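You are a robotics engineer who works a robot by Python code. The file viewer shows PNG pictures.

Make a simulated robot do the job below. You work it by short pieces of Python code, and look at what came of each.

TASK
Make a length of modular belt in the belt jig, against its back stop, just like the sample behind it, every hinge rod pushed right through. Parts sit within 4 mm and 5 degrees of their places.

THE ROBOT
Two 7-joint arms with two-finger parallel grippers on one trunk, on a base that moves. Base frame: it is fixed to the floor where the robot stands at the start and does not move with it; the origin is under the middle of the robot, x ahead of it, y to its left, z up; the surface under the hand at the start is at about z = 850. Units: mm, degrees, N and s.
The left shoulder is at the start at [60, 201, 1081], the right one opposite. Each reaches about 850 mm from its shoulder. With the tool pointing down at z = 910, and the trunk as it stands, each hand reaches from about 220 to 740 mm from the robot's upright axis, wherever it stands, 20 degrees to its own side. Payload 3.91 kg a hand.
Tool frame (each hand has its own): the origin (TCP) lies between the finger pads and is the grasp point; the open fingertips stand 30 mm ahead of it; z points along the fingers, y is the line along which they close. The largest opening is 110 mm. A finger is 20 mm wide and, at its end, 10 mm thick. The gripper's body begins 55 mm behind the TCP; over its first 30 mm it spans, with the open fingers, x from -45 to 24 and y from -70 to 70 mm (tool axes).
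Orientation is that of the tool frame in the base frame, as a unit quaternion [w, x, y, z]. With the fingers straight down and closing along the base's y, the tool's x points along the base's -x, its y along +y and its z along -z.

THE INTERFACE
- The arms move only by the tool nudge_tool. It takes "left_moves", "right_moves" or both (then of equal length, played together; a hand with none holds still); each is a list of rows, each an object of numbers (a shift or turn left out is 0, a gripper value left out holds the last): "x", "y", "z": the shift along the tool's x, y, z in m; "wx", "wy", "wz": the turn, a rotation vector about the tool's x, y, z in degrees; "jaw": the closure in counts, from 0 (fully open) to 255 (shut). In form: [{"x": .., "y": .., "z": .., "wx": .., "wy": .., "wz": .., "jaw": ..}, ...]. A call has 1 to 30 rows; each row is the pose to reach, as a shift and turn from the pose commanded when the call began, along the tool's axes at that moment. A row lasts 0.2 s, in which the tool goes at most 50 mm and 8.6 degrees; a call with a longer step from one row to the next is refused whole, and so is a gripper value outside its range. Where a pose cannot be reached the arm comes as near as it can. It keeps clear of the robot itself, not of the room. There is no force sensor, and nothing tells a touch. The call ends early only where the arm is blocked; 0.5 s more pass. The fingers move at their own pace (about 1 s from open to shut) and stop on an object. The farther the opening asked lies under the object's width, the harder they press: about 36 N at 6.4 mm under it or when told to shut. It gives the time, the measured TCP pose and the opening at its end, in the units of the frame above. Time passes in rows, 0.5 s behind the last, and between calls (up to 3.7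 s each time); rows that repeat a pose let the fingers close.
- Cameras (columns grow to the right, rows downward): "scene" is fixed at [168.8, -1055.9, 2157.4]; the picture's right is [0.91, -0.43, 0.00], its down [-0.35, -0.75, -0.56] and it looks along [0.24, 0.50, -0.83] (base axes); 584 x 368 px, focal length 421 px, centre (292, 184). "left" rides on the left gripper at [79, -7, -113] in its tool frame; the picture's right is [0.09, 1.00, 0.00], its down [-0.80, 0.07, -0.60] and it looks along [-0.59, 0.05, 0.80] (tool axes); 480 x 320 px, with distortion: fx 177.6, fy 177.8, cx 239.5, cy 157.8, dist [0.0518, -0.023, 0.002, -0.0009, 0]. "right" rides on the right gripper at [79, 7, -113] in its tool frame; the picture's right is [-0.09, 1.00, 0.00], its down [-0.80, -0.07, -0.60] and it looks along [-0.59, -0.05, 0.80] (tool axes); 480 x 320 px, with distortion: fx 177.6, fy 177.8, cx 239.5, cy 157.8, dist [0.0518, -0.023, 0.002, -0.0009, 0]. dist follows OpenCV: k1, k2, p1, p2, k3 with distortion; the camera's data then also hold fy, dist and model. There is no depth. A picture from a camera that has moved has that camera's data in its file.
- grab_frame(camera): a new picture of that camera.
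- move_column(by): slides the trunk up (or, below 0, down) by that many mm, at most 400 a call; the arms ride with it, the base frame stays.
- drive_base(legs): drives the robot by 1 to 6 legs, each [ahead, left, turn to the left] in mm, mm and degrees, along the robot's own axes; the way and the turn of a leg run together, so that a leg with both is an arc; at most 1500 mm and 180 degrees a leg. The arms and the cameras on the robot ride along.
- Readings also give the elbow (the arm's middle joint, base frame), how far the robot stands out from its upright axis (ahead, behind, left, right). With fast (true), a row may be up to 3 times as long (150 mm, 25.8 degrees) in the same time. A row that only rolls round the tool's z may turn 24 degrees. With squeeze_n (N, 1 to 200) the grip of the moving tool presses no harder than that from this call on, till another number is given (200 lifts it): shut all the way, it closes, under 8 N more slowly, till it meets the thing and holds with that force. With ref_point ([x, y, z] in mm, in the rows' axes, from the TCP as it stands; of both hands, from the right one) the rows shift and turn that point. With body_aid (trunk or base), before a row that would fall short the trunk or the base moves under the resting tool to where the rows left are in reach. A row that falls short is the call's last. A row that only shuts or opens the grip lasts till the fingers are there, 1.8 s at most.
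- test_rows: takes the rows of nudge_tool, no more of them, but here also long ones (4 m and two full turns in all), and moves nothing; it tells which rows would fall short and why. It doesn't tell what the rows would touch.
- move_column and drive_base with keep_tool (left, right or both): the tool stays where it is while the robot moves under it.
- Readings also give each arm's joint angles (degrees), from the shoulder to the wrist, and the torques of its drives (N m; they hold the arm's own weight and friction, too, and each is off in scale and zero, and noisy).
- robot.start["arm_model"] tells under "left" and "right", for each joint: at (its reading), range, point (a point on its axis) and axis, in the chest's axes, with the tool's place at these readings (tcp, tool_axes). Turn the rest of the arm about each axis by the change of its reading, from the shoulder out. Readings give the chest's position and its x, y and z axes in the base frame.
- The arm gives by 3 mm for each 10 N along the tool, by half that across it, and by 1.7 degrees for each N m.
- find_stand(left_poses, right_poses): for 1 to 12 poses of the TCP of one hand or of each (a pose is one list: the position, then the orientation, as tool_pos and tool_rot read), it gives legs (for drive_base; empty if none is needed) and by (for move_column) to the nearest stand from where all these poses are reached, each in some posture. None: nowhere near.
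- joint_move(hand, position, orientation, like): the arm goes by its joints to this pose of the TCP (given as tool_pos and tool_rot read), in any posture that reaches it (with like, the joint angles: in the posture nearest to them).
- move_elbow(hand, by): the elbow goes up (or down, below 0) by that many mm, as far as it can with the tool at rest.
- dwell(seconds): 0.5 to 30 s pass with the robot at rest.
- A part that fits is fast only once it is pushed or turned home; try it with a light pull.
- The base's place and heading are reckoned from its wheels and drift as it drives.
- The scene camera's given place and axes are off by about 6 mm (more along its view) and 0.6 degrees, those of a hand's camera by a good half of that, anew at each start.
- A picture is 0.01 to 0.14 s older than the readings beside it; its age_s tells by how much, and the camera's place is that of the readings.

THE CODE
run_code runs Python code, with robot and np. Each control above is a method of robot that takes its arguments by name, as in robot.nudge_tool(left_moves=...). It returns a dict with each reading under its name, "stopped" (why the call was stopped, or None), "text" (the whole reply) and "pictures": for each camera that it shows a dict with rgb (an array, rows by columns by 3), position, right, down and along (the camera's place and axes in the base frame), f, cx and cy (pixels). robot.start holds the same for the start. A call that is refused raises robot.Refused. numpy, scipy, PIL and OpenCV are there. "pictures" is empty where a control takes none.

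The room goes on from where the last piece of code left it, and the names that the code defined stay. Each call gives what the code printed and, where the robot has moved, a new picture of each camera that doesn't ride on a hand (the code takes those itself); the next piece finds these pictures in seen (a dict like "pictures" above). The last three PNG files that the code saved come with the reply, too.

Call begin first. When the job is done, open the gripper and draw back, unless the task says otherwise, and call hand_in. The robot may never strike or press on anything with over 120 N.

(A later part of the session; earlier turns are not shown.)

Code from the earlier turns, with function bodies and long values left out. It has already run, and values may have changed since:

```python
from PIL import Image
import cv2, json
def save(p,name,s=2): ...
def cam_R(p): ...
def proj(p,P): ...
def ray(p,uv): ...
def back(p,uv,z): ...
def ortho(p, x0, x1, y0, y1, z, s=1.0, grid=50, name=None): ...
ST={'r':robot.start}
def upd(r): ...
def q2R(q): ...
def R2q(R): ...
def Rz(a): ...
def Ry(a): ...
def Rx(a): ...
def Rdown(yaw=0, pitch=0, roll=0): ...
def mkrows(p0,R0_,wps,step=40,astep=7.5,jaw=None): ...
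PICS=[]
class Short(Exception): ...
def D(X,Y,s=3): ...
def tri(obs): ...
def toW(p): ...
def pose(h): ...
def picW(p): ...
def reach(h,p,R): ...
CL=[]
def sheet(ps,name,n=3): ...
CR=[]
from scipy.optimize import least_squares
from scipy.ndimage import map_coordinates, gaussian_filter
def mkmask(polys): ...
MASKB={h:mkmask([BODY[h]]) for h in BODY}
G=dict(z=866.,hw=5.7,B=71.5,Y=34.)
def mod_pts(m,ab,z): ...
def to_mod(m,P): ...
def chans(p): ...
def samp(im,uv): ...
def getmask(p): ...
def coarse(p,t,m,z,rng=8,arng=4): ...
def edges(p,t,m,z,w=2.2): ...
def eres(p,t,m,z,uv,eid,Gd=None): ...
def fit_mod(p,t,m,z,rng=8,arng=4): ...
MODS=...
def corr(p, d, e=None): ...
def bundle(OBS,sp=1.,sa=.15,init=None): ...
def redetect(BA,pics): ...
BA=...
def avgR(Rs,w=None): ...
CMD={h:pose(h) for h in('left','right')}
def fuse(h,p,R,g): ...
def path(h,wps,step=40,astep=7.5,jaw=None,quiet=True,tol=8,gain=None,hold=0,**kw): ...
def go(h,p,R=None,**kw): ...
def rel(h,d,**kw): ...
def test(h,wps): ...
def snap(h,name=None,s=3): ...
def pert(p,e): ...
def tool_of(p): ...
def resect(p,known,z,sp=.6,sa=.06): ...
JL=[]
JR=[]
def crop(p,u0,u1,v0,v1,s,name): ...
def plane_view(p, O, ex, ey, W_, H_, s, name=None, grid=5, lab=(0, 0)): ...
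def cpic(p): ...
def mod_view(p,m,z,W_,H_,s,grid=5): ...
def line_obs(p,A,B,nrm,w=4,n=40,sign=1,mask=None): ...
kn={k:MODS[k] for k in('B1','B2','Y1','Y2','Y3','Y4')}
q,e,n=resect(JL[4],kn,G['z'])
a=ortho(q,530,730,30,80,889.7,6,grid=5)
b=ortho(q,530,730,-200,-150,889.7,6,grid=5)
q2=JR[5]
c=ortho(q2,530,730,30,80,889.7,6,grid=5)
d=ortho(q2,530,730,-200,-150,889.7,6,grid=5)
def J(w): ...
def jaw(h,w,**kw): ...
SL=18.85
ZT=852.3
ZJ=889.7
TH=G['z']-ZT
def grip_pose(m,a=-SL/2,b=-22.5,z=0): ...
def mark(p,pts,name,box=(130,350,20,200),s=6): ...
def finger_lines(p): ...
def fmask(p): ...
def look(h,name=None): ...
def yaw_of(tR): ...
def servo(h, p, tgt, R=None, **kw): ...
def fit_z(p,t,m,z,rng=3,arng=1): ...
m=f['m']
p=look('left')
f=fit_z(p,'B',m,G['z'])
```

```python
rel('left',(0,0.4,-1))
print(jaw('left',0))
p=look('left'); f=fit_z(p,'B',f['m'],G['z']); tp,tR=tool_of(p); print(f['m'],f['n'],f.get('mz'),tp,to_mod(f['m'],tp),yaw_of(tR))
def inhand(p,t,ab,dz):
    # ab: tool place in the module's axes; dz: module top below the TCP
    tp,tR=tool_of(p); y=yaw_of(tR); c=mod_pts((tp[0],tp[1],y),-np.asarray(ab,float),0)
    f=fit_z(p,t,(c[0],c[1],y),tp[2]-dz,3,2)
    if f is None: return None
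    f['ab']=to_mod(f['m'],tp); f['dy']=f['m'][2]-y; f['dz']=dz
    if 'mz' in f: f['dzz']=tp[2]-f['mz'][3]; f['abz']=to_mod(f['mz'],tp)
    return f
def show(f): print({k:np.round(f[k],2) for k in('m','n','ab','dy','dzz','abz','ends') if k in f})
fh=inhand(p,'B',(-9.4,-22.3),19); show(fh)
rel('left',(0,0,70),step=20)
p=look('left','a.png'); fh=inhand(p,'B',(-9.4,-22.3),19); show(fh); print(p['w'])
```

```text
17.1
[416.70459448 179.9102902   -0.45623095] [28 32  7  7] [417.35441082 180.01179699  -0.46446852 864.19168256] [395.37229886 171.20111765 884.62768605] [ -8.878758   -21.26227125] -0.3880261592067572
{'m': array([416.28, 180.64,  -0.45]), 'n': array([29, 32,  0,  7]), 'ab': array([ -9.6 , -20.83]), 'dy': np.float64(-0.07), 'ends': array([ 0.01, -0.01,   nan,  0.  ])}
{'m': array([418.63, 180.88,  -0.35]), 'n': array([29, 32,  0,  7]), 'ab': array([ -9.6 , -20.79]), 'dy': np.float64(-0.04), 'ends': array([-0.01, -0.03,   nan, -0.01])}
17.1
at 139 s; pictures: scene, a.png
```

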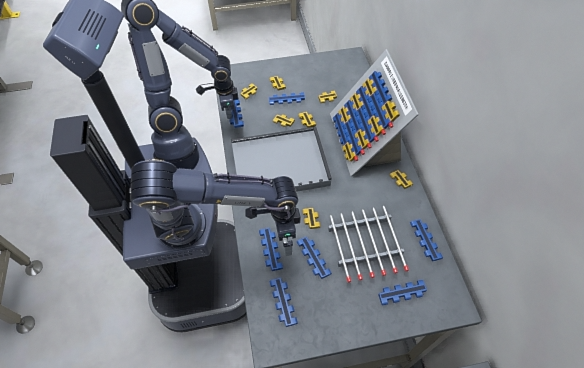

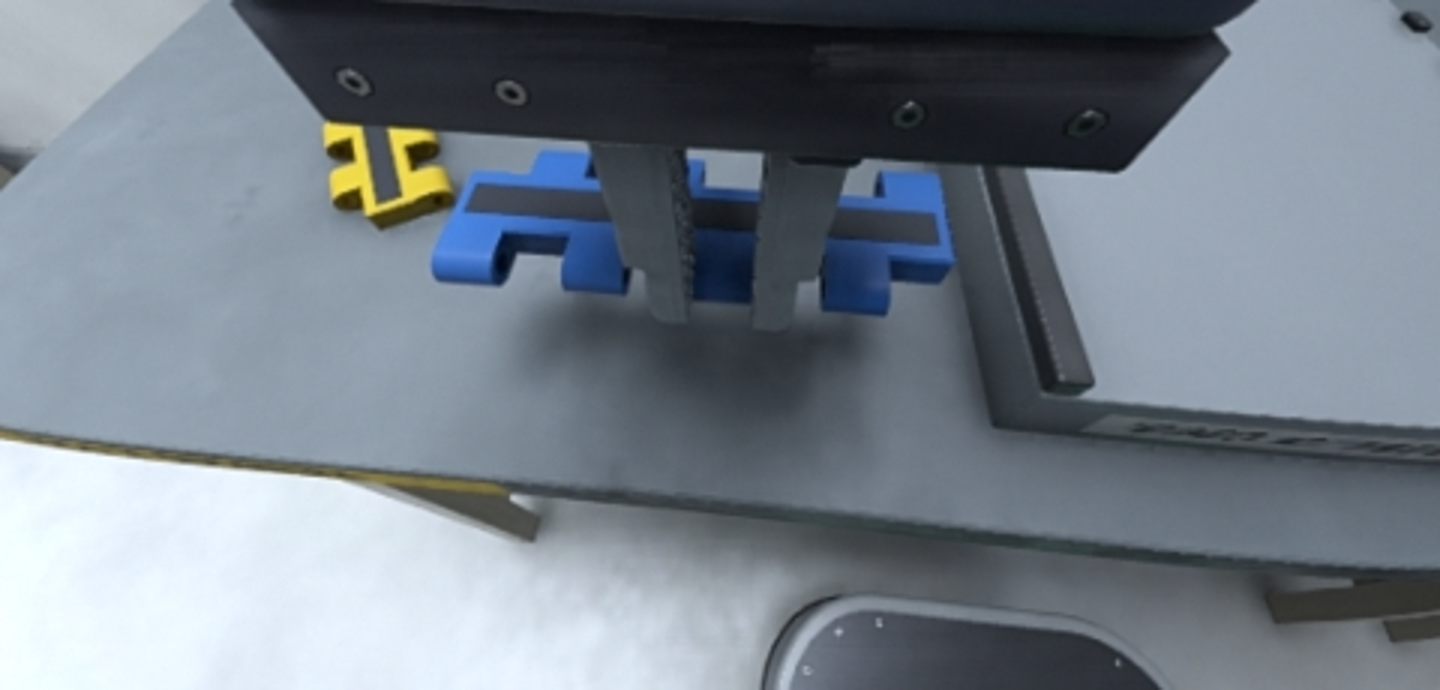

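```python
JIG=np.array([709.7,56.45,-0.55]); PITCH=38.2; GAP=2.3
def slot(r,side):
    t=('B' if (r%2==0)==(side=='L') else 'Y')
    c={('B','L'):4*SL,('Y','R'):10*SL,('Y','L'):2*SL,('B','R'):8*SL}[(t,side)]-.6+GAP
    P=mod_pts(JIG,np.array([-c,-25.8-PITCH*r]),0); return np.array([P[0],P[1],JIG[2]])
def fit_z(p,t,m,z,rng=3,arng=1):
    f=None
    for dz in (0,-1.5,1.5):
        g=fit_mod(p,t,m,z+dz,rng,arng)
        if g is not None and (f is None or min(g['n'][2:])>min(f['n'][2:])): f=g
        if f is not None and min(f['n'])>=3: break
    if f is None: return None
    Gd=dict(G); Gd['hw']=(5.96 if t=='B' else 5.75); m0=f['m']
    f['m']=least_squares(lambda x:np.r_[eres(p,t,x,z,f['uv'],f['eid'],Gd),(x-m0)*.01],m0,loss='soft_l1',f_scale=.5).x
    f['z']=z
    if min(f['n'])>=3:
        f['mz']=least_squares(lambda x:np.r_[eres(p,t,x[:3],x[3],f['uv'],f['eid'],Gd)/np.where(f['eid']<2,.6,.3),(x[3]-z)/3],np.r_[f['m'],z],loss='soft_l1').x
    return f
fh=inhand(p,'B',(-8.9,-21.9),20.4); show(fh)
T=slot(0,'L'); print(T)
DZ=20.4; AB=(-8.85,-21.9)
zc=ZJ+TH+DZ   # TCP height with the module on the plate
path('left',[(CMD['left'][0]*[1,1,0]+[0,0,975],Rdown(T[2])),(grip_pose(T,AB[0],AB[1]-25,975),Rdown(T[2])),(grip_pose(T,AB[0],AB[1]-25,zc+18),Rdown(T[2]))],step=30,quiet=False)
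p=look('left','a.png'); fh=inhand(p,'B',AB,DZ); show(fh)
def jiglines(p,ur=(-330,-20),vr=(-220,-10),z=None,mask=None):
    z=z or ZJ; out={}
    for nm,A,B,nr,i in[('fence',(0,ur[0]),(0,ur[1]),(0,-1,0),0),('stop',(vr[0],0),(vr[1],0),(-1,0,0),1)]:
        P=line_obs(p,mod_pts(JIG,np.array(A,float),z),mod_pts(JIG,np.array(B,float),z),nr,w=3.5,n=80,mask=mask)
        if len(P)>5:
            ab=to_mod(JIG,P); d=ab[:,i]; ok=abs(d-np.median(d))<1; s_=ab[ok,1-i]
            out[nm]=(int(ok.sum()),round(float(np.median(d)),2),round(float(np.degrees(np.polyfit(s_,d[ok],1)[0])),2),s_.min().round(),s_.max().round())
    return out
print(jiglines(p,ur=(-150,-85),vr=(-225,-170)))
ortho(p,560,730,-190,90,ZJ,5,grid=10,name='b.png');
```

```text
{'m': array([419.68, 180.24,  -0.36]), 'n': array([28, 33,  7,  7]), 'ab': array([ -8.96, -21.84]), 'dy': np.float64(-0.04), 'dzz': np.float64(20.47), 'abz': array([ -8.97, -21.89]), 'ends': array([ 0.07,  0.04, -0.04, -0.05])}
[683.16109318 -20.39878935  -0.55      ]
left at [636.9 -30.5 939.4] err [ 0.7 -1.7 -1.5] [ 0.    0.   -0.01] w 17.1 stop None
{'m': array([658.43, -21.45,  -0.63]), 'n': array([28, 32,  7,  7]), 'ab': array([ -9.01, -21.91]), 'dy': np.float64(-0.06), 'dzz': np.float64(20.41), 'abz': array([ -9.01, -21.92]), 'ends': array([ 0.08,  0.06, -0.02,  0.03])}
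{'fence': (80, -2.5, 0.16, np.float64(-150.0), np.float64(-85.0))}
at 142 s; pictures: scene, a.png, b.png
```

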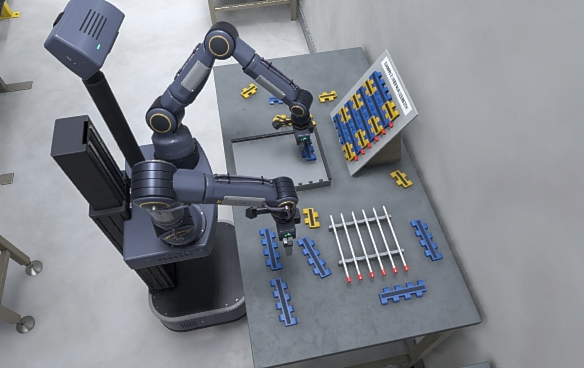

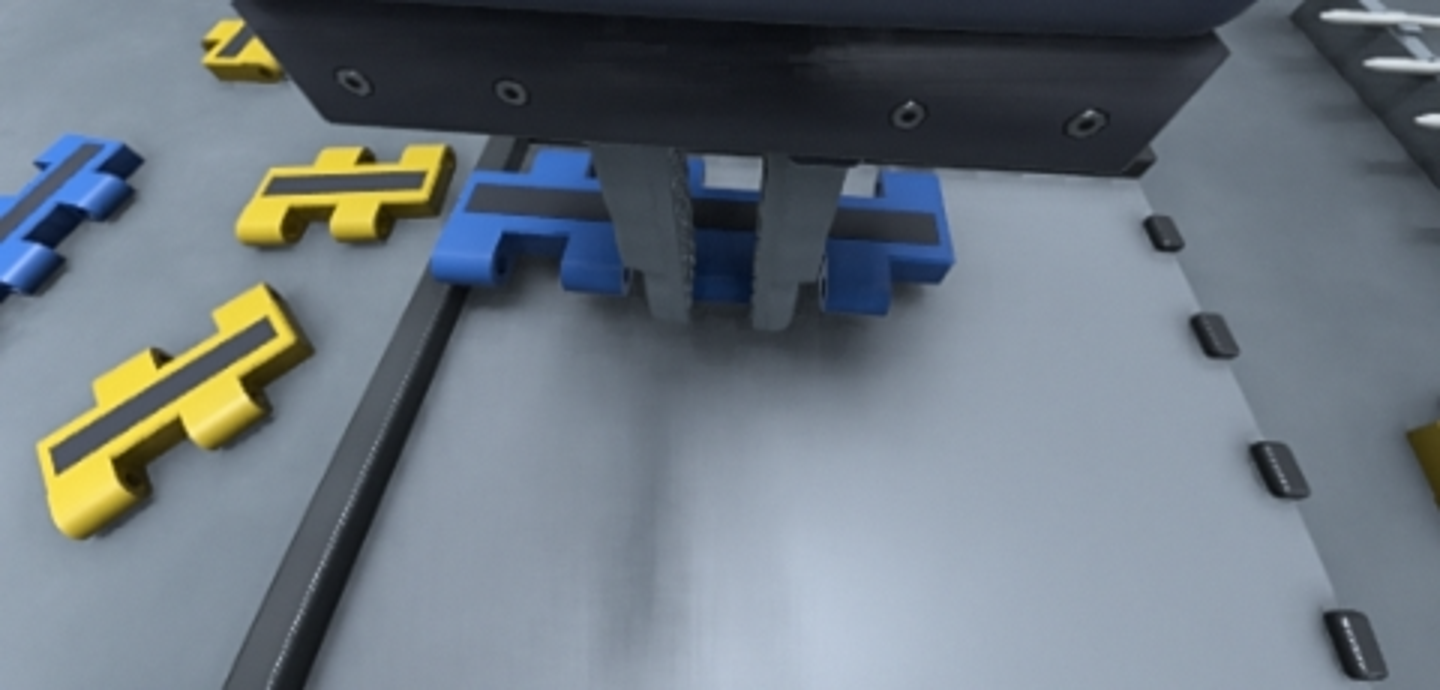

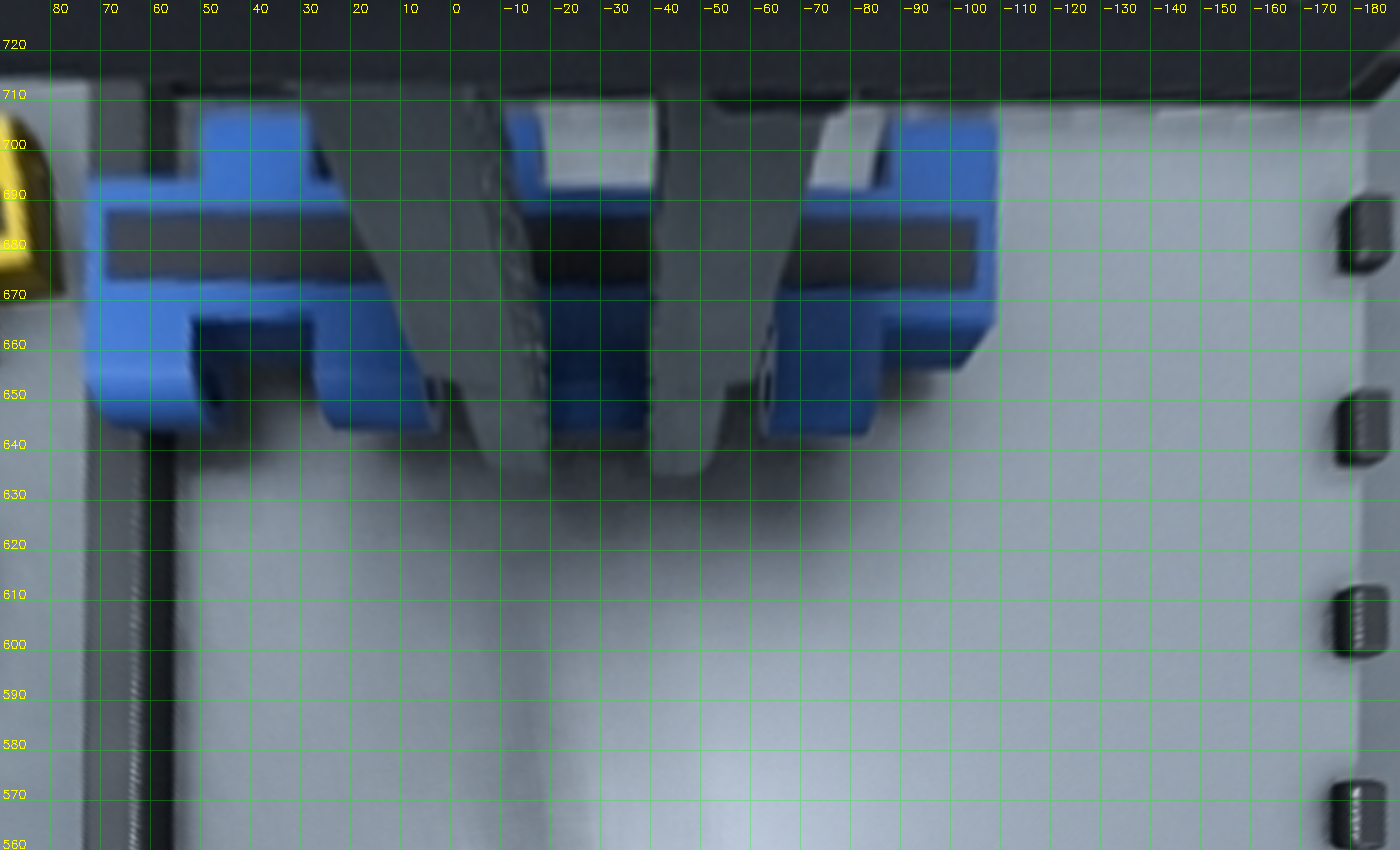

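```python
def lugs(p,rows=range(7)):
    out=[]
    for r in rows:
        b=-26.6-PITCH*r
        P=line_obs(p,mod_pts(JIG,np.array((-232.2,b-3)),ZJ),mod_pts(JIG,np.array((-232.2,b+3)),ZJ),(0,1,0),w=4,n=7)
        Q=line_obs(p,mod_pts(JIG,np.array((-235,b-7)),ZJ),mod_pts(JIG,np.array((-238,b-7)),ZJ),(-1,0,0),w=4,n=5)
        if len(P)>3 and len(Q)>2: out.append((r,round(float(np.median(to_mod(JIG,P)[:,0]))+232.2,2),round(float(np.median(to_mod(JIG,Q)[:,1]))-(b-7),2)))
    return out
print(lugs(p))
servo('left',p,grip_pose(T,AB[0]-2.4,AB[1]-10,zc+1.2),Rdown(T[2]),step=8,quiet=False)
p=look('left','a.png'); fh=inhand(p,'B',AB,DZ); show(fh); print(tool_of(p)[0],to_mod(T,fh['m']))
print(jiglines(p,ur=(-150,-70)),lugs(p))
```

```text
[(0, -2.05, 1.21), (1, -1.97, 1.0), (2, -1.84, 1.03)]
left at [651.1 -31.8 925.8] err [-0.1 -1.2  0.4] [ 0.   -0.04 -0.03] w 17.1 stop None
{'m': array([673.33, -23.69,  -0.67]), 'n': array([28, 32,  7,  7]), 'ab': array([ -9.  , -21.89]), 'dy': np.float64(-0.05), 'dzz': np.float64(20.42), 'abz': array([ -9. , -21.9]), 'ends': array([ 0.08,  0.08, -0.02, -0.02])}
[651.33816277 -32.4360123  925.67399103] [-3.38814593 -9.79927026]
{'fence': (80, -2.24, 0.13, np.float64(-150.0), np.float64(-70.0))} [(0, -1.92, 1.61), (1, -1.66, 1.55), (2, -0.71, 1.37)]
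at 143 s; pictures: scene, a.png
```

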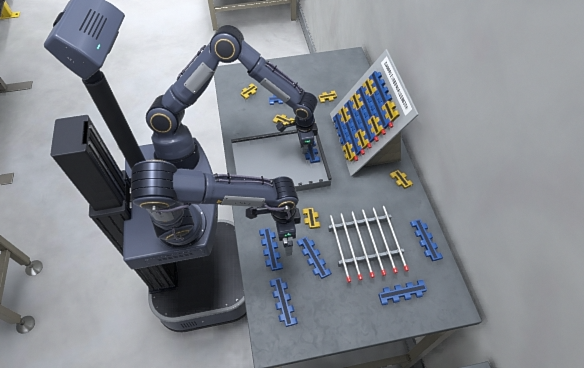

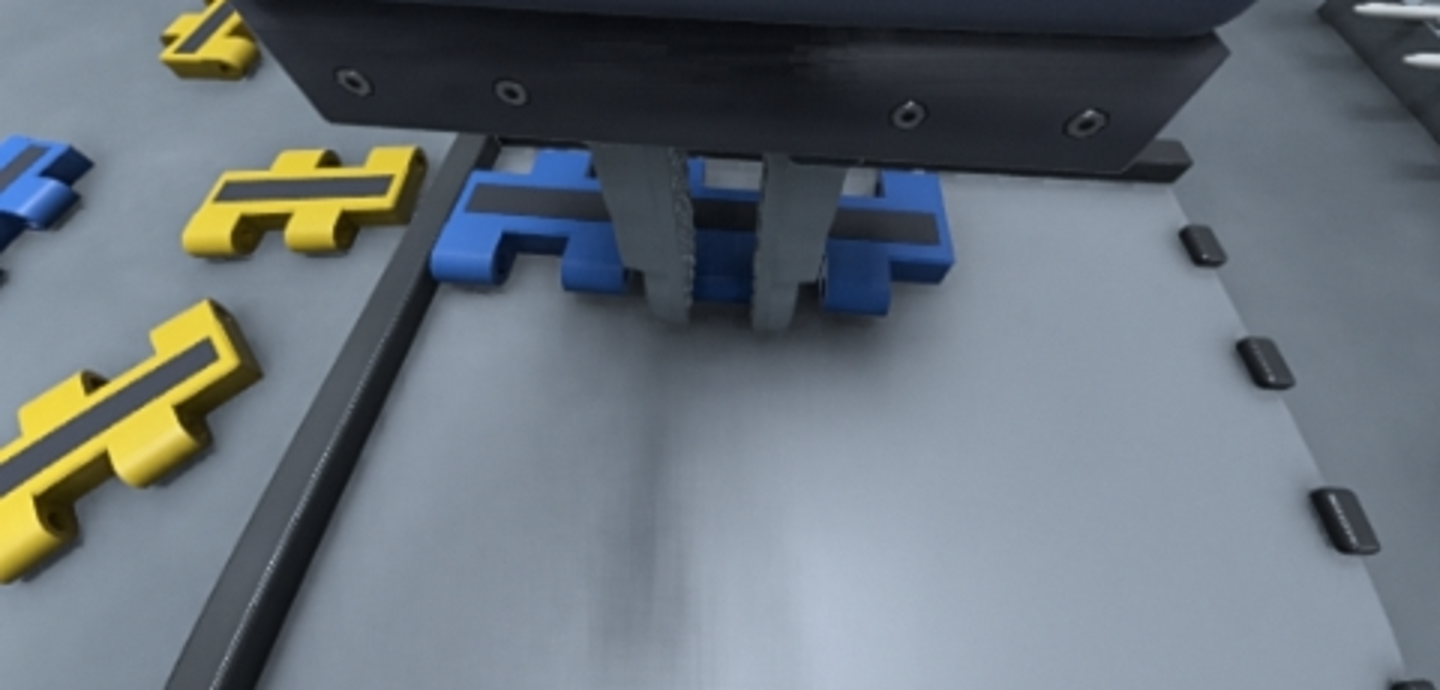

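```python
def st():
    p=look('left'); fh=inhand(p,'B',AB,DZ); L=np.array(lugs(p,range(2))); fe=jiglines(p,ur=(-130,-70))['fence']
    d=to_mod(T,fh['m']); print('cmd',CMD['left'][0].round(1),'tool',tool_of(p)[0].round(1),'mod-jig a %.2f b %.2f'%(d[0]-fe[1],d[1]-L[:,2].mean()),'yaw',round(fh['m'][2]-JIG[2]+fe[2],2),'width',round(fe[1]-L[:,1].mean(),2),fh['abz'].round(2),round(fh['dzz'],2)); return p
rel('left',(6,1.2,-2.2),step=4); st()
for i in range(5):
    rel('left',(1.7,0,0)); p=st()
```

```text
cmd [657.2 -29.4 923.2] tool [657.2 -31.5 925. ] mod-jig a 0.07 b -5.42 yaw -0.14 width -0.67 [ -8.97 -21.94] 20.43
cmd [658.9 -29.4 923.2] tool [658.8 -31.6 924.6] mod-jig a 0.29 b -3.18 yaw 0.07 width -1.02 [ -8.92 -21.93] 20.4
cmd [660.6 -29.4 923.2] tool [658.9 -30.6 925.2] mod-jig a -0.18 b -2.99 yaw 0.04 width -0.21 [ -9.   -21.86] 20.44
cmd [662.3 -29.4 923.2] tool [659.  -30.6 925.2] mod-jig a -0.17 b -2.24 yaw -0.02 width -0.22 [ -9.01 -21.82] 20.44
cmd [664.  -29.4 923.2] tool [659.6 -29.9 924.5] mod-jig a 0.22 b -1.93 yaw -0.03 width -1.12 [ -8.96 -21.7 ] 20.51
cmd [665.7 -29.4 923.2] tool [659.3 -30.7 924. ] mod-jig a 0.59 b -1.82 yaw 0.06 width -2.04 [ -9.03 -21.59] 20.52
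at 146 s; pictures: scene
```

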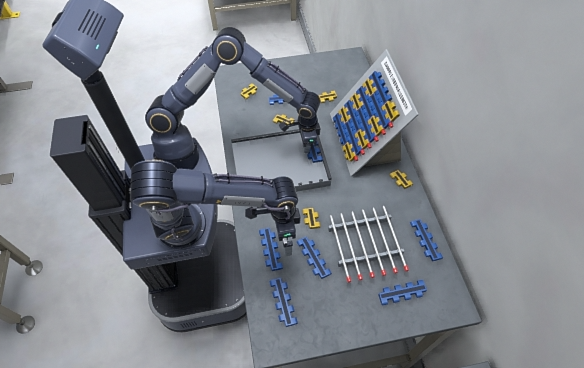

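```python
rel('left',(-6,0,0)); st()
for dz in (-1.5,-1.5,3,1.5,1.5,1.5,-1.5,-1.5,-1.5,-1.5):
    rel('left',(0,0,dz)); p=st(); print('   z',p['tp'][2], ST['r']['left_joint torques'])
```

```text
cmd [659.7 -29.4 923.2] tool [659.  -30.8 923.9] mod-jig a 0.81 b -1.82 yaw 0.26 width -2.05 [ -8.91 -21.77] 20.23
cmd [659.7 -29.4 921.7] tool [659.3 -31.1 924.7] mod-jig a 0.38 b -2.38 yaw 0.36 width -1.11 [ -8.91 -21.84] 20.12
   z 924.5 [-4.51, -11.49, 2.08, -2.65, 0.11, 0.15, 0.13]
cmd [659.7 -29.4 920.2] tool [659.3 -31.1 924.6] mod-jig a 0.30 b -2.31 yaw 0.24 width -0.99 [ -8.84 -21.9 ] 20.13
   z 924.5 [-2.87, -10.37, 1.39, -2.82, -0.09, 0.26, 0.0]
cmd [659.7 -29.4 923.2] tool [659.5 -31.  924.9] mod-jig a 0.07 b -2.54 yaw 0.12 width -0.55 [ -8.97 -21.77] 20.15
   z 924.8 [-4.92, -13.88, 2.55, -4.07, -0.01, 0.28, 0.09]
cmd [659.7 -29.4 924.7] tool [657.6 -29.6 924.8] mod-jig a 0.30 b -3.16 yaw -0.05 width -0.6 [ -8.93 -21.78] 20.18
   z 924.5 [-4.23, -15.0, 2.41, -4.74, -0.19, 0.17, 0.08]
cmd [659.7 -29.4 926.2] tool [657.3 -31.  926.3] mod-jig a 0.45 b -3.46 yaw 0.15 width -0.75 [ -8.98 -21.76] 20.23
   z 926.1 [-5.35, -15.25, 2.85, -4.87, -0.03, -0.01, 0.09]
cmd [659.7 -29.4 927.7] tool [658.  -31.5 927.4] mod-jig a 0.21 b -3.54 yaw -0.0 width -0.56 [ -8.96 -21.74] 20.18
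   z 926.9 [-5.4, -15.17, 2.99, -5.39, 0.02, 0.12, 0.06]
cmd [659.7 -29.4 926.2] tool [658.3 -30.7 924.8] mod-jig a 1.07 b -2.07 yaw 0.15 width -2.19 [ -8.97 -21.73] 20.22
   z 925.1 [-5.62, -15.51, 2.56, -5.02, -0.12, -0.05, 0.11]
cmd [659.7 -29.4 924.7] tool [659.5 -31.8 925.3] mod-jig a -0.19 b -2.12 yaw -0.05 width -0.33 [ -8.96 -21.79] 20.2
   z 924.6 [-4.73, -15.29, 3.04, -5.36, 0.05, 0.03, 0.04]
cmd [659.7 -29.4 923.2] tool [659.5 -31.6 925.3] mod-jig a -0.51 b -2.18 yaw -0.02 width -0.11 [ -8.95 -21.77] 20.18
   z 924.6 [-4.07, -13.99, 2.19, -4.9, -0.22, -0.11, 0.05]
cmd [659.7 -29.4 921.7] tool [659.5 -31.4 925.3] mod-jig a -0.14 b -2.20 yaw -0.03 width 0.03 [ -8.96 -21.79] 20.2
   z 924.6 [-3.59, -11.8, 1.5, -4.31, -0.28, -0.21, 0.08]
at 151 s; pictures: scene
```

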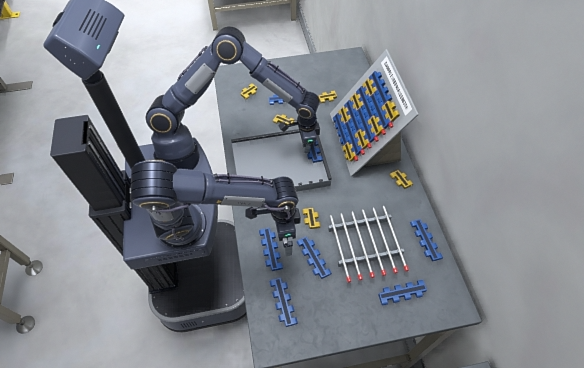

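```python
rel('left',(1.5,0,2)); st()
print(jaw('left',26))
rel('left',(-1.5,0,0))
rel('left',(-1,0,35),step=15)
ZJ=891.6; ZT=851.8; JIG=np.array([708.3,55.3,-0.55]); PITCH=37.9; WJ=230.
jaw('left',110)
go('left',[660,-60,975],Rdown(0,0))
p=look('left','a.png'); f=fit_z(p,'B',slot(0,'L'),ZJ+TH); print(f['m'],f['n'],f.get('mz'),to_mod(JIG,f['m']))
def lugs(p,rows=range(7),LB=26.6):
    out=[]
    for r in rows:
        b=-LB-PITCH*r
        P=line_obs(p,mod_pts(JIG,np.array((-WJ,b-3)),ZJ),mod_pts(JIG,np.array((-WJ,b+3)),ZJ),(0,1,0),w=4,n=7)
        Q=line_obs(p,mod_pts(JIG,np.array((-WJ-2.5,b-7)),ZJ),mod_pts(JIG,np.array((-WJ-5.5,b-7)),ZJ),(-1,0,0),w=4,n=5)
        if len(P)>3 and len(Q)>2: out.append((r,round(float(np.median(to_mod(JIG,P)[:,0]))+WJ,2),round(float(np.median(to_mod(JIG,Q)[:,1]))-(b-7),2)))
    return out
print(jiglines(p,ur=(-150,-60),vr=(-225,-170)),lugs(p))
ortho(p,590,730,-190,90,ZJ+TH,5,grid=10,name='b.png');
```

```text
cmd [661.2 -29.4 923.7] tool [659.7 -30.7 924.9] mod-jig a 0.21 b -2.15 yaw 0.03 width -0.47 [ -8.95 -21.71] 20.26
25.6
[681.36496922 -22.06760773  -0.53727828] [49 49  0  7] None [-77.62259694 -26.19112549]
{'fence': (79, -1.67, 0.05, np.float64(-149.0), np.float64(-60.0)), 'stop': (27, 0.0, -0.27, np.float64(-188.0), np.float64(-170.0))} [(0, -0.34, 0.31), (1, -0.1, 0.42), (2, 0.02, 0.6)]
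at 156 s; pictures: scene, a.png, b.png
```

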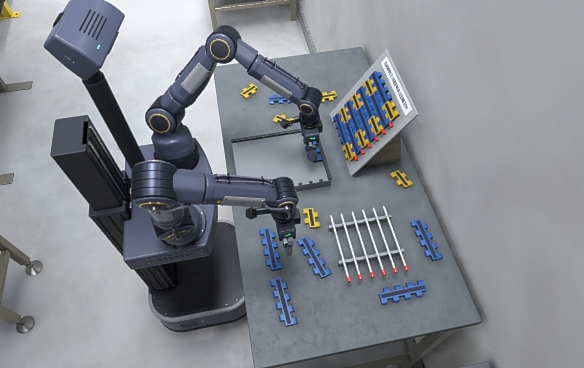

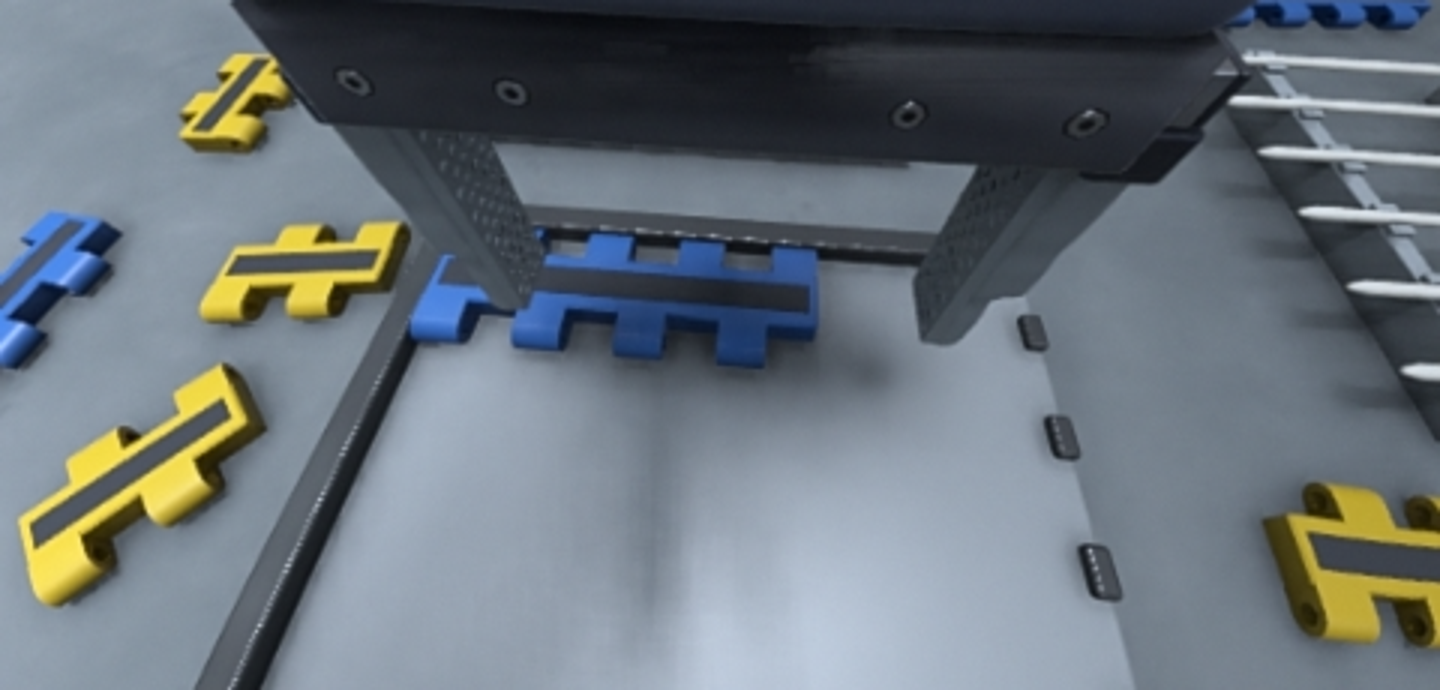

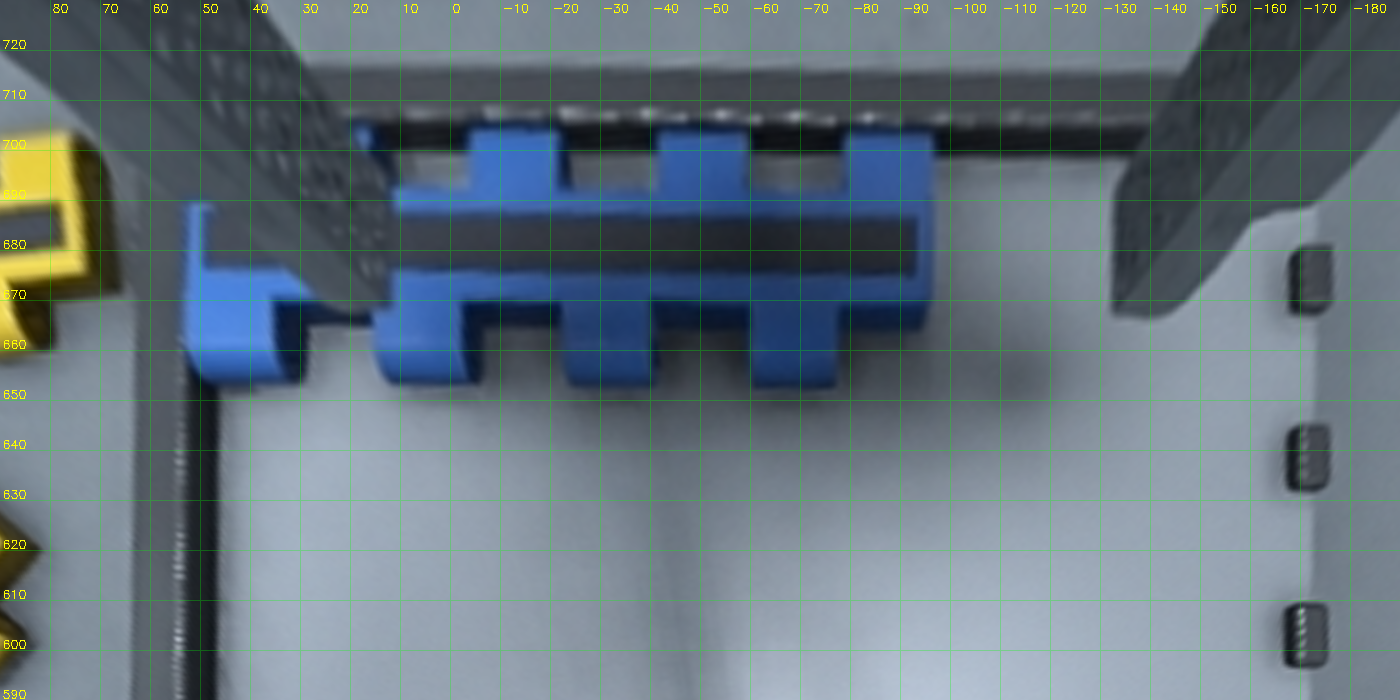

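```python
JIG=np.array([708.2,54.0,-0.55]); PITCH=37.7; WJ=228.2; GAP=1.4; LB=26.2; B0=26.0
BELT={}   # (row,side) -> pose
def slot(r,side):
    t=typ(r,side)
    c={('B','L'):4*SL,('Y','R'):10*SL,('Y','L'):2*SL,('B','R'):8*SL}[(t,side)]-.6+GAP
    P=mod_pts(JIG,np.array([-c,-B0-PITCH*r]),0); return np.array([P[0],P[1],JIG[2]])
def typ(r,side): return 'B' if (r%2==0)==(side=='L') else 'Y'
def colmask(p):
    ch=chans(p); c=((ch['cY']>.22)|(ch['cB']>.42)).astype(np.uint8)
    c=cv2.morphologyEx(c,cv2.MORPH_OPEN,np.ones((2,2),np.uint8))
    c=cv2.morphologyEx(c,cv2.MORPH_CLOSE,np.ones((13,13),np.uint8))
    return (getmask(p)*(1-cv2.dilate(c,np.ones((3,3),np.uint8)))).astype(np.uint8)
def jp(a,b,z=None): return mod_pts(JIG,np.array((a,b),float),ZJ if z is None else z)
def jig_obs(p,w=3.2):
    mk=colmask(p); O=[]  # (uv, axis, value, sigma)
    cam=to_mod(JIG,p['position'])
    def add(P,ax,val,n_eff,minn):
        if len(P)<minn: return
        d=to_mod(JIG,P)[:,ax]; ok=abs(d-np.median(d))<.7
        if ok.sum()<minn: return
        O.append((proj(p,P[ok]),ax,val,.25*np.sqrt(ok.sum()/n_eff)))
    if cam[0]<-5:
        for b0 in range(-10,-300,-50): add(line_obs(p,jp(0,b0),jp(0,b0-48),(0,-1,0),w=w,n=16,mask=mk),0,0,1,5)
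    for r in range(7):
        b=-LB-PITCH*r
        if cam[0]>-WJ+5: add(line_obs(p,jp(-WJ,b-3),jp(-WJ,b+3),(0,1,0),w=w,n=7,mask=mk),0,-WJ,1,5)
        if cam[1]<b-7-5: add(line_obs(p,jp(-WJ-2.3,b-6.8),jp(-WJ-5,b-6.8),(-1,0,0),w=w,n=5,mask=mk),1,b-6.8,1,4)
    return O
def register(p,mods=True,sz=.7,skip=(),z0=0,verbose=False):
    q=p; e=np.zeros(6); chans(p)
    for it in range(2):
        O=jig_obs(q); F=[]
        if mods:
            for k,m in BELT.items():
                if k in skip: continue
                uv=proj(q,mod_pts(m,np.array([(-30,0),(30,0.)]),ZJ+TH))
                if not((uv[:,0]>0)&(uv[:,0]<480)&(uv[:,1]>0)&(uv[:,1]<185)).any(): continue
                f=fit_mod(q,typ(*k),m,ZJ+TH,rng=2 if it==0 else 0,arng=0)
                if f is not None and np.linalg.norm(f['m'][:2]-m[:2])<3.5 and abs(f['m'][2]-m[2])<1.2 and f['rms']<.45: f['m0']=m; f['k']=k; F.append(f)
        def fun(e):
            q=pert(p,e); rs=[]
            for uv,ax,val,s in O: rs.append((to_mod(JIG,back(q,uv,ZJ).reshape(-1,3))[:,ax]-val)/s)
            for f in F:
                Gd=dict(G); Gd['hw']=(5.96 if f['t']=='B' else 5.75)
                rs.append(eres(q,f['t'],f['m0'],ZJ+TH,f['uv'],f['eid'],Gd)/(.2*np.sqrt(f['n'][f['eid']])))
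            return np.concatenate(rs+[(e-[0,0,z0,0,0,0])/np.r_[2,2,sz,.08,.08,.15]])
        s=least_squares(fun,e); e=s.x; q=pert(p,e)
    q['e']=e; q['sd']=np.sqrt(np.diag(np.linalg.inv(s.jac.T@s.jac)))[:3]; q['nobs']=(len(O),[f['k'] for f in F]); q['chi']=float(2*s.cost)
    if verbose:
        for uv,ax,val,s_ in O: print('   ',ax,round(val,1),round(float(np.mean(to_mod(JIG,back(q,uv,ZJ).reshape(-1,3))[:,ax]-val)),2))
    return q
for pp in [PICS[-1],PICS[-2],PICS[-3],PICS[-8],JR[5],JL[4],JL[1]]:
    q=register(pp,verbose=pp is PICS[-1]); f=fit_z(q,'B',slot(0,'L'),ZJ+TH) if pp['id']>70 else None
    print(pp['id'],q['e'].round(2),q['sd'].round(2),q['nobs'],round(q['chi'],1), None if f is None else (to_mod(slot(0,'L'),f['m']).round(2),round(f['m'][2]-JIG[2],2),f.get('mz',[0]*4)[3]))
```

```text
0 0 0.04
    0 0 -0.03
    0 -228.2 -0.16
    1 -33.0 0.02
    0 -228.2 0.04
    1 -70.7 -0.01
    0 -228.2 0.1
    1 -108.4 -0.02
96 [ 0.24  0.46 -0.17  0.    0.01  0.05] [0.4  0.38 0.2 ] (8, []) 1.5 (array([ 0.47, -0.05]), np.float64(0.06), 0)
95 [-0.29  0.51 -0.12  0.01  0.03  0.1 ] [0.42 0.34 0.17] (8, []) 5.8 (array([ 0.71, -0.29]), np.float64(0.14), np.float64(904.4512385173412))
94 [-0.05  1.05 -0.43  0.02  0.04  0.11] [0.42 0.34 0.17] (8, []) 8.7 (array([ 0.59, -0.11]), np.float64(0.07), np.float64(904.5841229085092))
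89 [ 0.69  0.98 -0.05  0.01  0.02  0.07] [0.42 0.34 0.17] (8, []) 4.9 (array([ 1.04, -0.5 ]), np.float64(0.16), np.float64(905.9720967996215))
67 [-1.09  1.39 -1.37 -0.05  0.03 -0.04] [0.32 0.31 0.34] (6, []) 6.2 None
60 [ 0.52  1.25 -0.56  0.01  0.03  0.04] [0.37 0.39 0.19] (9, []) 2.9 None
57 [-0.3  -0.21 -0.81  0.03  0.02  0.  ] [0.6  0.34 0.3 ] (5, []) 4.2 None
at 156 s; pictures: none, as the robot has not moved
```

```python
BELT[(0,'L')]=np.r_[mod_pts(slot(0,'L'),np.array([.55,-.1]),0)[:2],JIG[2]+.06]
PARK={'left':[480,270,1080],'right':[480,-470,1070]}
HELD={}
def park(h):
    c=CMD[h][0]
    if c[2]<990: go(h,[c[0],c[1],1000],step=30)
    go(h,PARK[h],Rdown(0))
def find(p,t,m,z,rng,arng):
    sc,m1=coarse(p,t,m,z,rng,arng)
    f=fit_z(p,t,m1,z,2,1)
    if f is None or f['rms']>.5 or max(f['n'][2:])<3: 
        mark(p,[mod_pts(m1,np.array([(G[t],5.8),(-G[t],5.8),(-G[t],-5.8),(G[t],-5.8),(G[t],5.8)]),z)],'fail.png',(0,480,0,200),3)
        raise Short('module not found %s'%(None if f is None else (f['n'],f['rms']),))
    return f
def pick(h,k,yaw=None,zh=975):
    t=k[0]; m=MODS[k].copy(); z=ZT+TH
    if yaw is not None: m[2]+=180*round((yaw-m[2])/180)
    c=CMD[h][0]
    path(h,[([c[0],c[1],max(c[2],zh+10)],CMD[h][1]),(grip_pose(m,z=zh),Rdown(m[2]))],jaw=J(27))
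    p=look(h); f=find(p,t,m,z,10,5); print(k,'seen',f['m'].round(1),f['n'],'moved',(f['m']-m).round(1)); m=f['m']
    servo(h,p,grip_pose(m,z=910),Rdown(m[2]),step=25)
    p=look(h); f=find(p,t,m,z,4,2); m=f['m']
    servo(h,p,grip_pose(m,b=-23.3,z=884.3),Rdown(m[2]),step=12)
    for i in range(3):
        p=look(h); f=find(p,t,m,z,3,1); m=f['m']; tp,tR=tool_of(p); ab=to_mod(m,tp)
        zt=p['tp'][2]
        if abs(ab[0]+SL/2)<1.3 and -23.6<ab[1]<-21.7 and abs(zt-884.3)<1.0: break
        d=grip_pose(m,b=-22.6)-tp; d[2]=884.3-zt
        if np.abs(d).max()>5: raise Short('grip pose off %s'%d)
        rel(h,d)
    print('  at grip',ab.round(1),round(zt,1),round(m[2]-yaw_of(tR),2))
    w=jaw(h,0); 
    if not 15.5<w<18.8: raise Short('width %s'%w)
    p=look(h); dz=p['tp'][2]-z; f0=inhand(p,t,(-SL/2,ab[1]),dz)
    if 'dzz' in f0: dz=f0['dzz']; f0=inhand(p,t,f0['abz'],dz)
    rel(h,(0,0,zh-884),step=25,gain=0)
    p=look(h,'held.png'); f=inhand(p,t,f0['ab'],dz)
    print('  held w',w,'ab',f0['ab'].round(2),f['ab'].round(2),'dy',round(f['dy'],2),'dz',round(dz,2),f['n'])
    if np.abs(f['ab']-f0['ab']).max()>.8: raise Short('slipped')
    HELD[h]=dict(k=k,t=t,ab=f['ab'],dy=f['dy'],dz=dz); MODS.pop(k)
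park('left')
pick('right','Y6')
```

```text
Y6 seen [ 617.6 -304.4   -4.3] [17 31  7  6] moved [-1.2 -1.4  0.1]
Traceback (most recent call last):
  File "code35", line 43, in <module>
    pick('right','Y6')
    ~~~~^^^^^^^^^^^^^^
  File "code35", line 23, in pick
    p=look(h); f=find(p,t,m,z,4,2); m=f['m']
                 ~~~~^^^^^^^^^^^^^
  File "code35", line 14, in find
    raise Short('module not found %s'%(None if f is None else (f['n'],f['rms']),))
Short: module not found (array([13, 12,  0,  0]), 0.20788256646539835)
at 163 s; pictures: scene, fail.png
```

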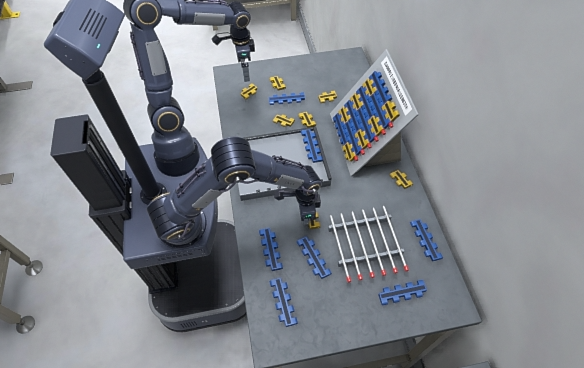

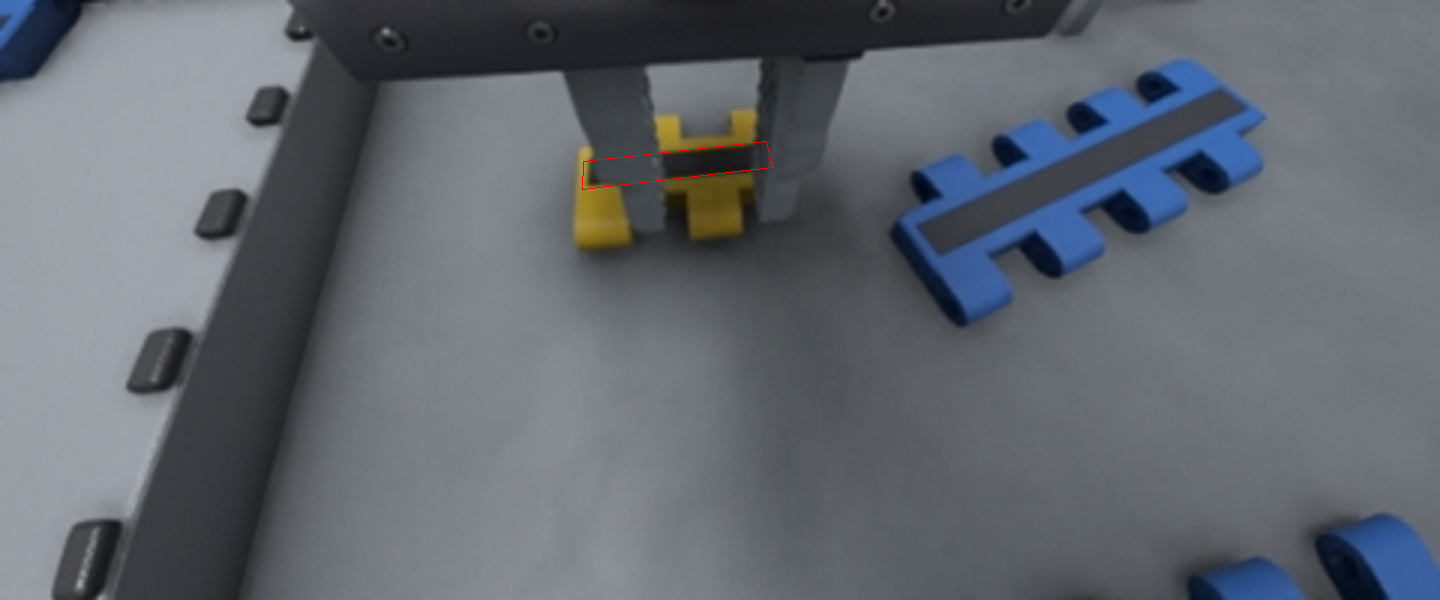

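```python
_edges=edges
G['eo']=3.5
def edges(p,t,m,z,w=2.2):
    uv,eid=_edges(p,t,m,z,w)
    if t=='Y' and ((eid==2).sum()<3 or p.get('force4')) and to_mod(m,p['position'])[0]<G[t]:
        ch=chans(p); mk=getmask(p); b=np.linspace(-18,-6,7); ts=np.arange(-3,3.01,.1)
        base=np.stack([np.full(7,G[t]+G['eo']),b],-1); nrm=np.array([1.,0])
        u2=proj(p,mod_pts(m,base[:,None]+nrm*ts[None,:,None],z))
        ok=(samp(mk.astype(np.float32),u2)>.99).all(1)
        yl=ch['Y']-p['rgb'][...,2].astype(np.float32)
        pr=-map_coordinates(yl,[u2[...,1],u2[...,0]],order=3,mode='nearest')
        g=np.gradient(gaussian_filter(pr,(0,3),mode='nearest'),axis=1); i=g.argmax(1)
        ok&=(i>1)&(i<len(ts)-2)&(pr[:,-1]-pr[:,0]>40)
        gw=np.clip(g-.6*g.max(1,keepdims=True),0,None); tt=(gw*ts).sum(1)/(gw.sum(1)+1e-9)
        uv=np.vstack([uv,proj(p,mod_pts(m,base+nrm*tt[:,None],z))[ok]]); eid=np.r_[eid,[4]*int(ok.sum())].astype(int)
    return uv,eid
def eres(p,t,m,z,uv,eid,Gd=None):
    Gd=Gd or G
    ab=to_mod(m,back(p,uv,z).reshape(-1,3))
    return np.choose(eid,[ab[:,1]-Gd['hw'],-ab[:,1]-Gd['hw'],ab[:,0]-Gd[t],-ab[:,0]-Gd[t],ab[:,0]-Gd[t]-G['eo']])
def fit_mod(p,t,m,z,rng=8,arng=4):
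    sc=1
    if rng: sc,m=coarse(p,t,m,z,rng,arng)
    m=np.array(m,float)
    for it in range(3):
        uv,eid=edges(p,t,m,z)
        n=np.bincount(eid,minlength=5)
        if min(n[:2])<5: return None
        m0=m.copy()
        f=lambda x:np.r_[eres(p,t,x,z,uv,eid),(x-m0)*.01]
        m=least_squares(f,m,loss='soft_l1',f_scale=.3).x
    r=eres(p,t,m,z,uv,eid)
    return dict(m=m,uv=uv,eid=eid,n=n,rms=float(np.sqrt(np.median(r**2))*1.48),sc=sc,t=t,ends=[float(np.median(r[eid==k])) if n[k] else np.nan for k in range(5)])
def fit_z(p,t,m,z,rng=3,arng=1):
    f=None; sc=lambda g:(min(g['n'][2:4]),max(g['n'][2:]))
    for dz in (0,-1.5,1.5):
        g=fit_mod(p,t,m,z+dz,rng,arng)
        if g is not None and (f is None or sc(g)>sc(f)): f=g
        if f is not None and min(f['n'][:4])>=3: break
    if f is None: return None
    Gd=dict(G); Gd['hw']=(5.96 if t=='B' else 5.75); m0=f['m']
    f['m']=least_squares(lambda x:np.r_[eres(p,t,x,z,f['uv'],f['eid'],Gd),(x-m0)*.01],m0,loss='soft_l1',f_scale=.5).x
    f['z']=z
    if min(f['n'][:4])>=3:
        f['mz']=least_squares(lambda x:np.r_[eres(p,t,x[:3],x[3],f['uv'],f['eid'],Gd)/np.where(f['eid']<2,.6,.3),(x[3]-z)/3],np.r_[f['m'],z],loss='soft_l1').x
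    return f
for pp,k in [(PICS[-2],'Y6'),(cpic(CR[2]),None),(cpic(CL[2]),'Y1'),(cpic(CL[3]),'Y1')]:
    pp=dict(pp); pp['force4']=True
    f=fit_mod(pp,'Y',MODS[k] if k else BA['mods']['Y6'],ZT+TH,3,1); print(f['n'],np.round(f['ends'],2))
f=find(PICS[-1],'Y',MODS['Y6'],ZT+TH,4,2); print(f['m'],f['n'],to_mod(f['m'],tool_of(PICS[-1])[0]))
```

```text
[17 31  7  6  7] [-0.2  -0.12  0.06  0.2   0.05]
[31 31  7  7  7] [0.02 0.01 0.13 0.32 0.18]
[31 31  7  7  0] [-0.12 -0.13  0.24  0.17   nan]
[31 31  7  7  0] [-0.02  0.02  0.05  0.02   nan]
[ 617.74923572 -303.13811433   -4.68318634] [13 12  0  0  4] [ -8.68308412 -23.20282199]
at 163 s; pictures: none, as the robot has not moved
```

```python
pick('right','Y6')
```

```text
Y6 seen [ 617.8 -304.    -4.5] [17 31  7  5  0] moved [-1. -1. -0.]
  at grip [-10.6 -23. ] 884.6 0.04
  held w 16.9 ab [-10.2  -22.77] [-10.16 -22.89] dy -0.05 dz 21.54 [7 7 5 0 0]
at 169 s; pictures: scene, held.png
```

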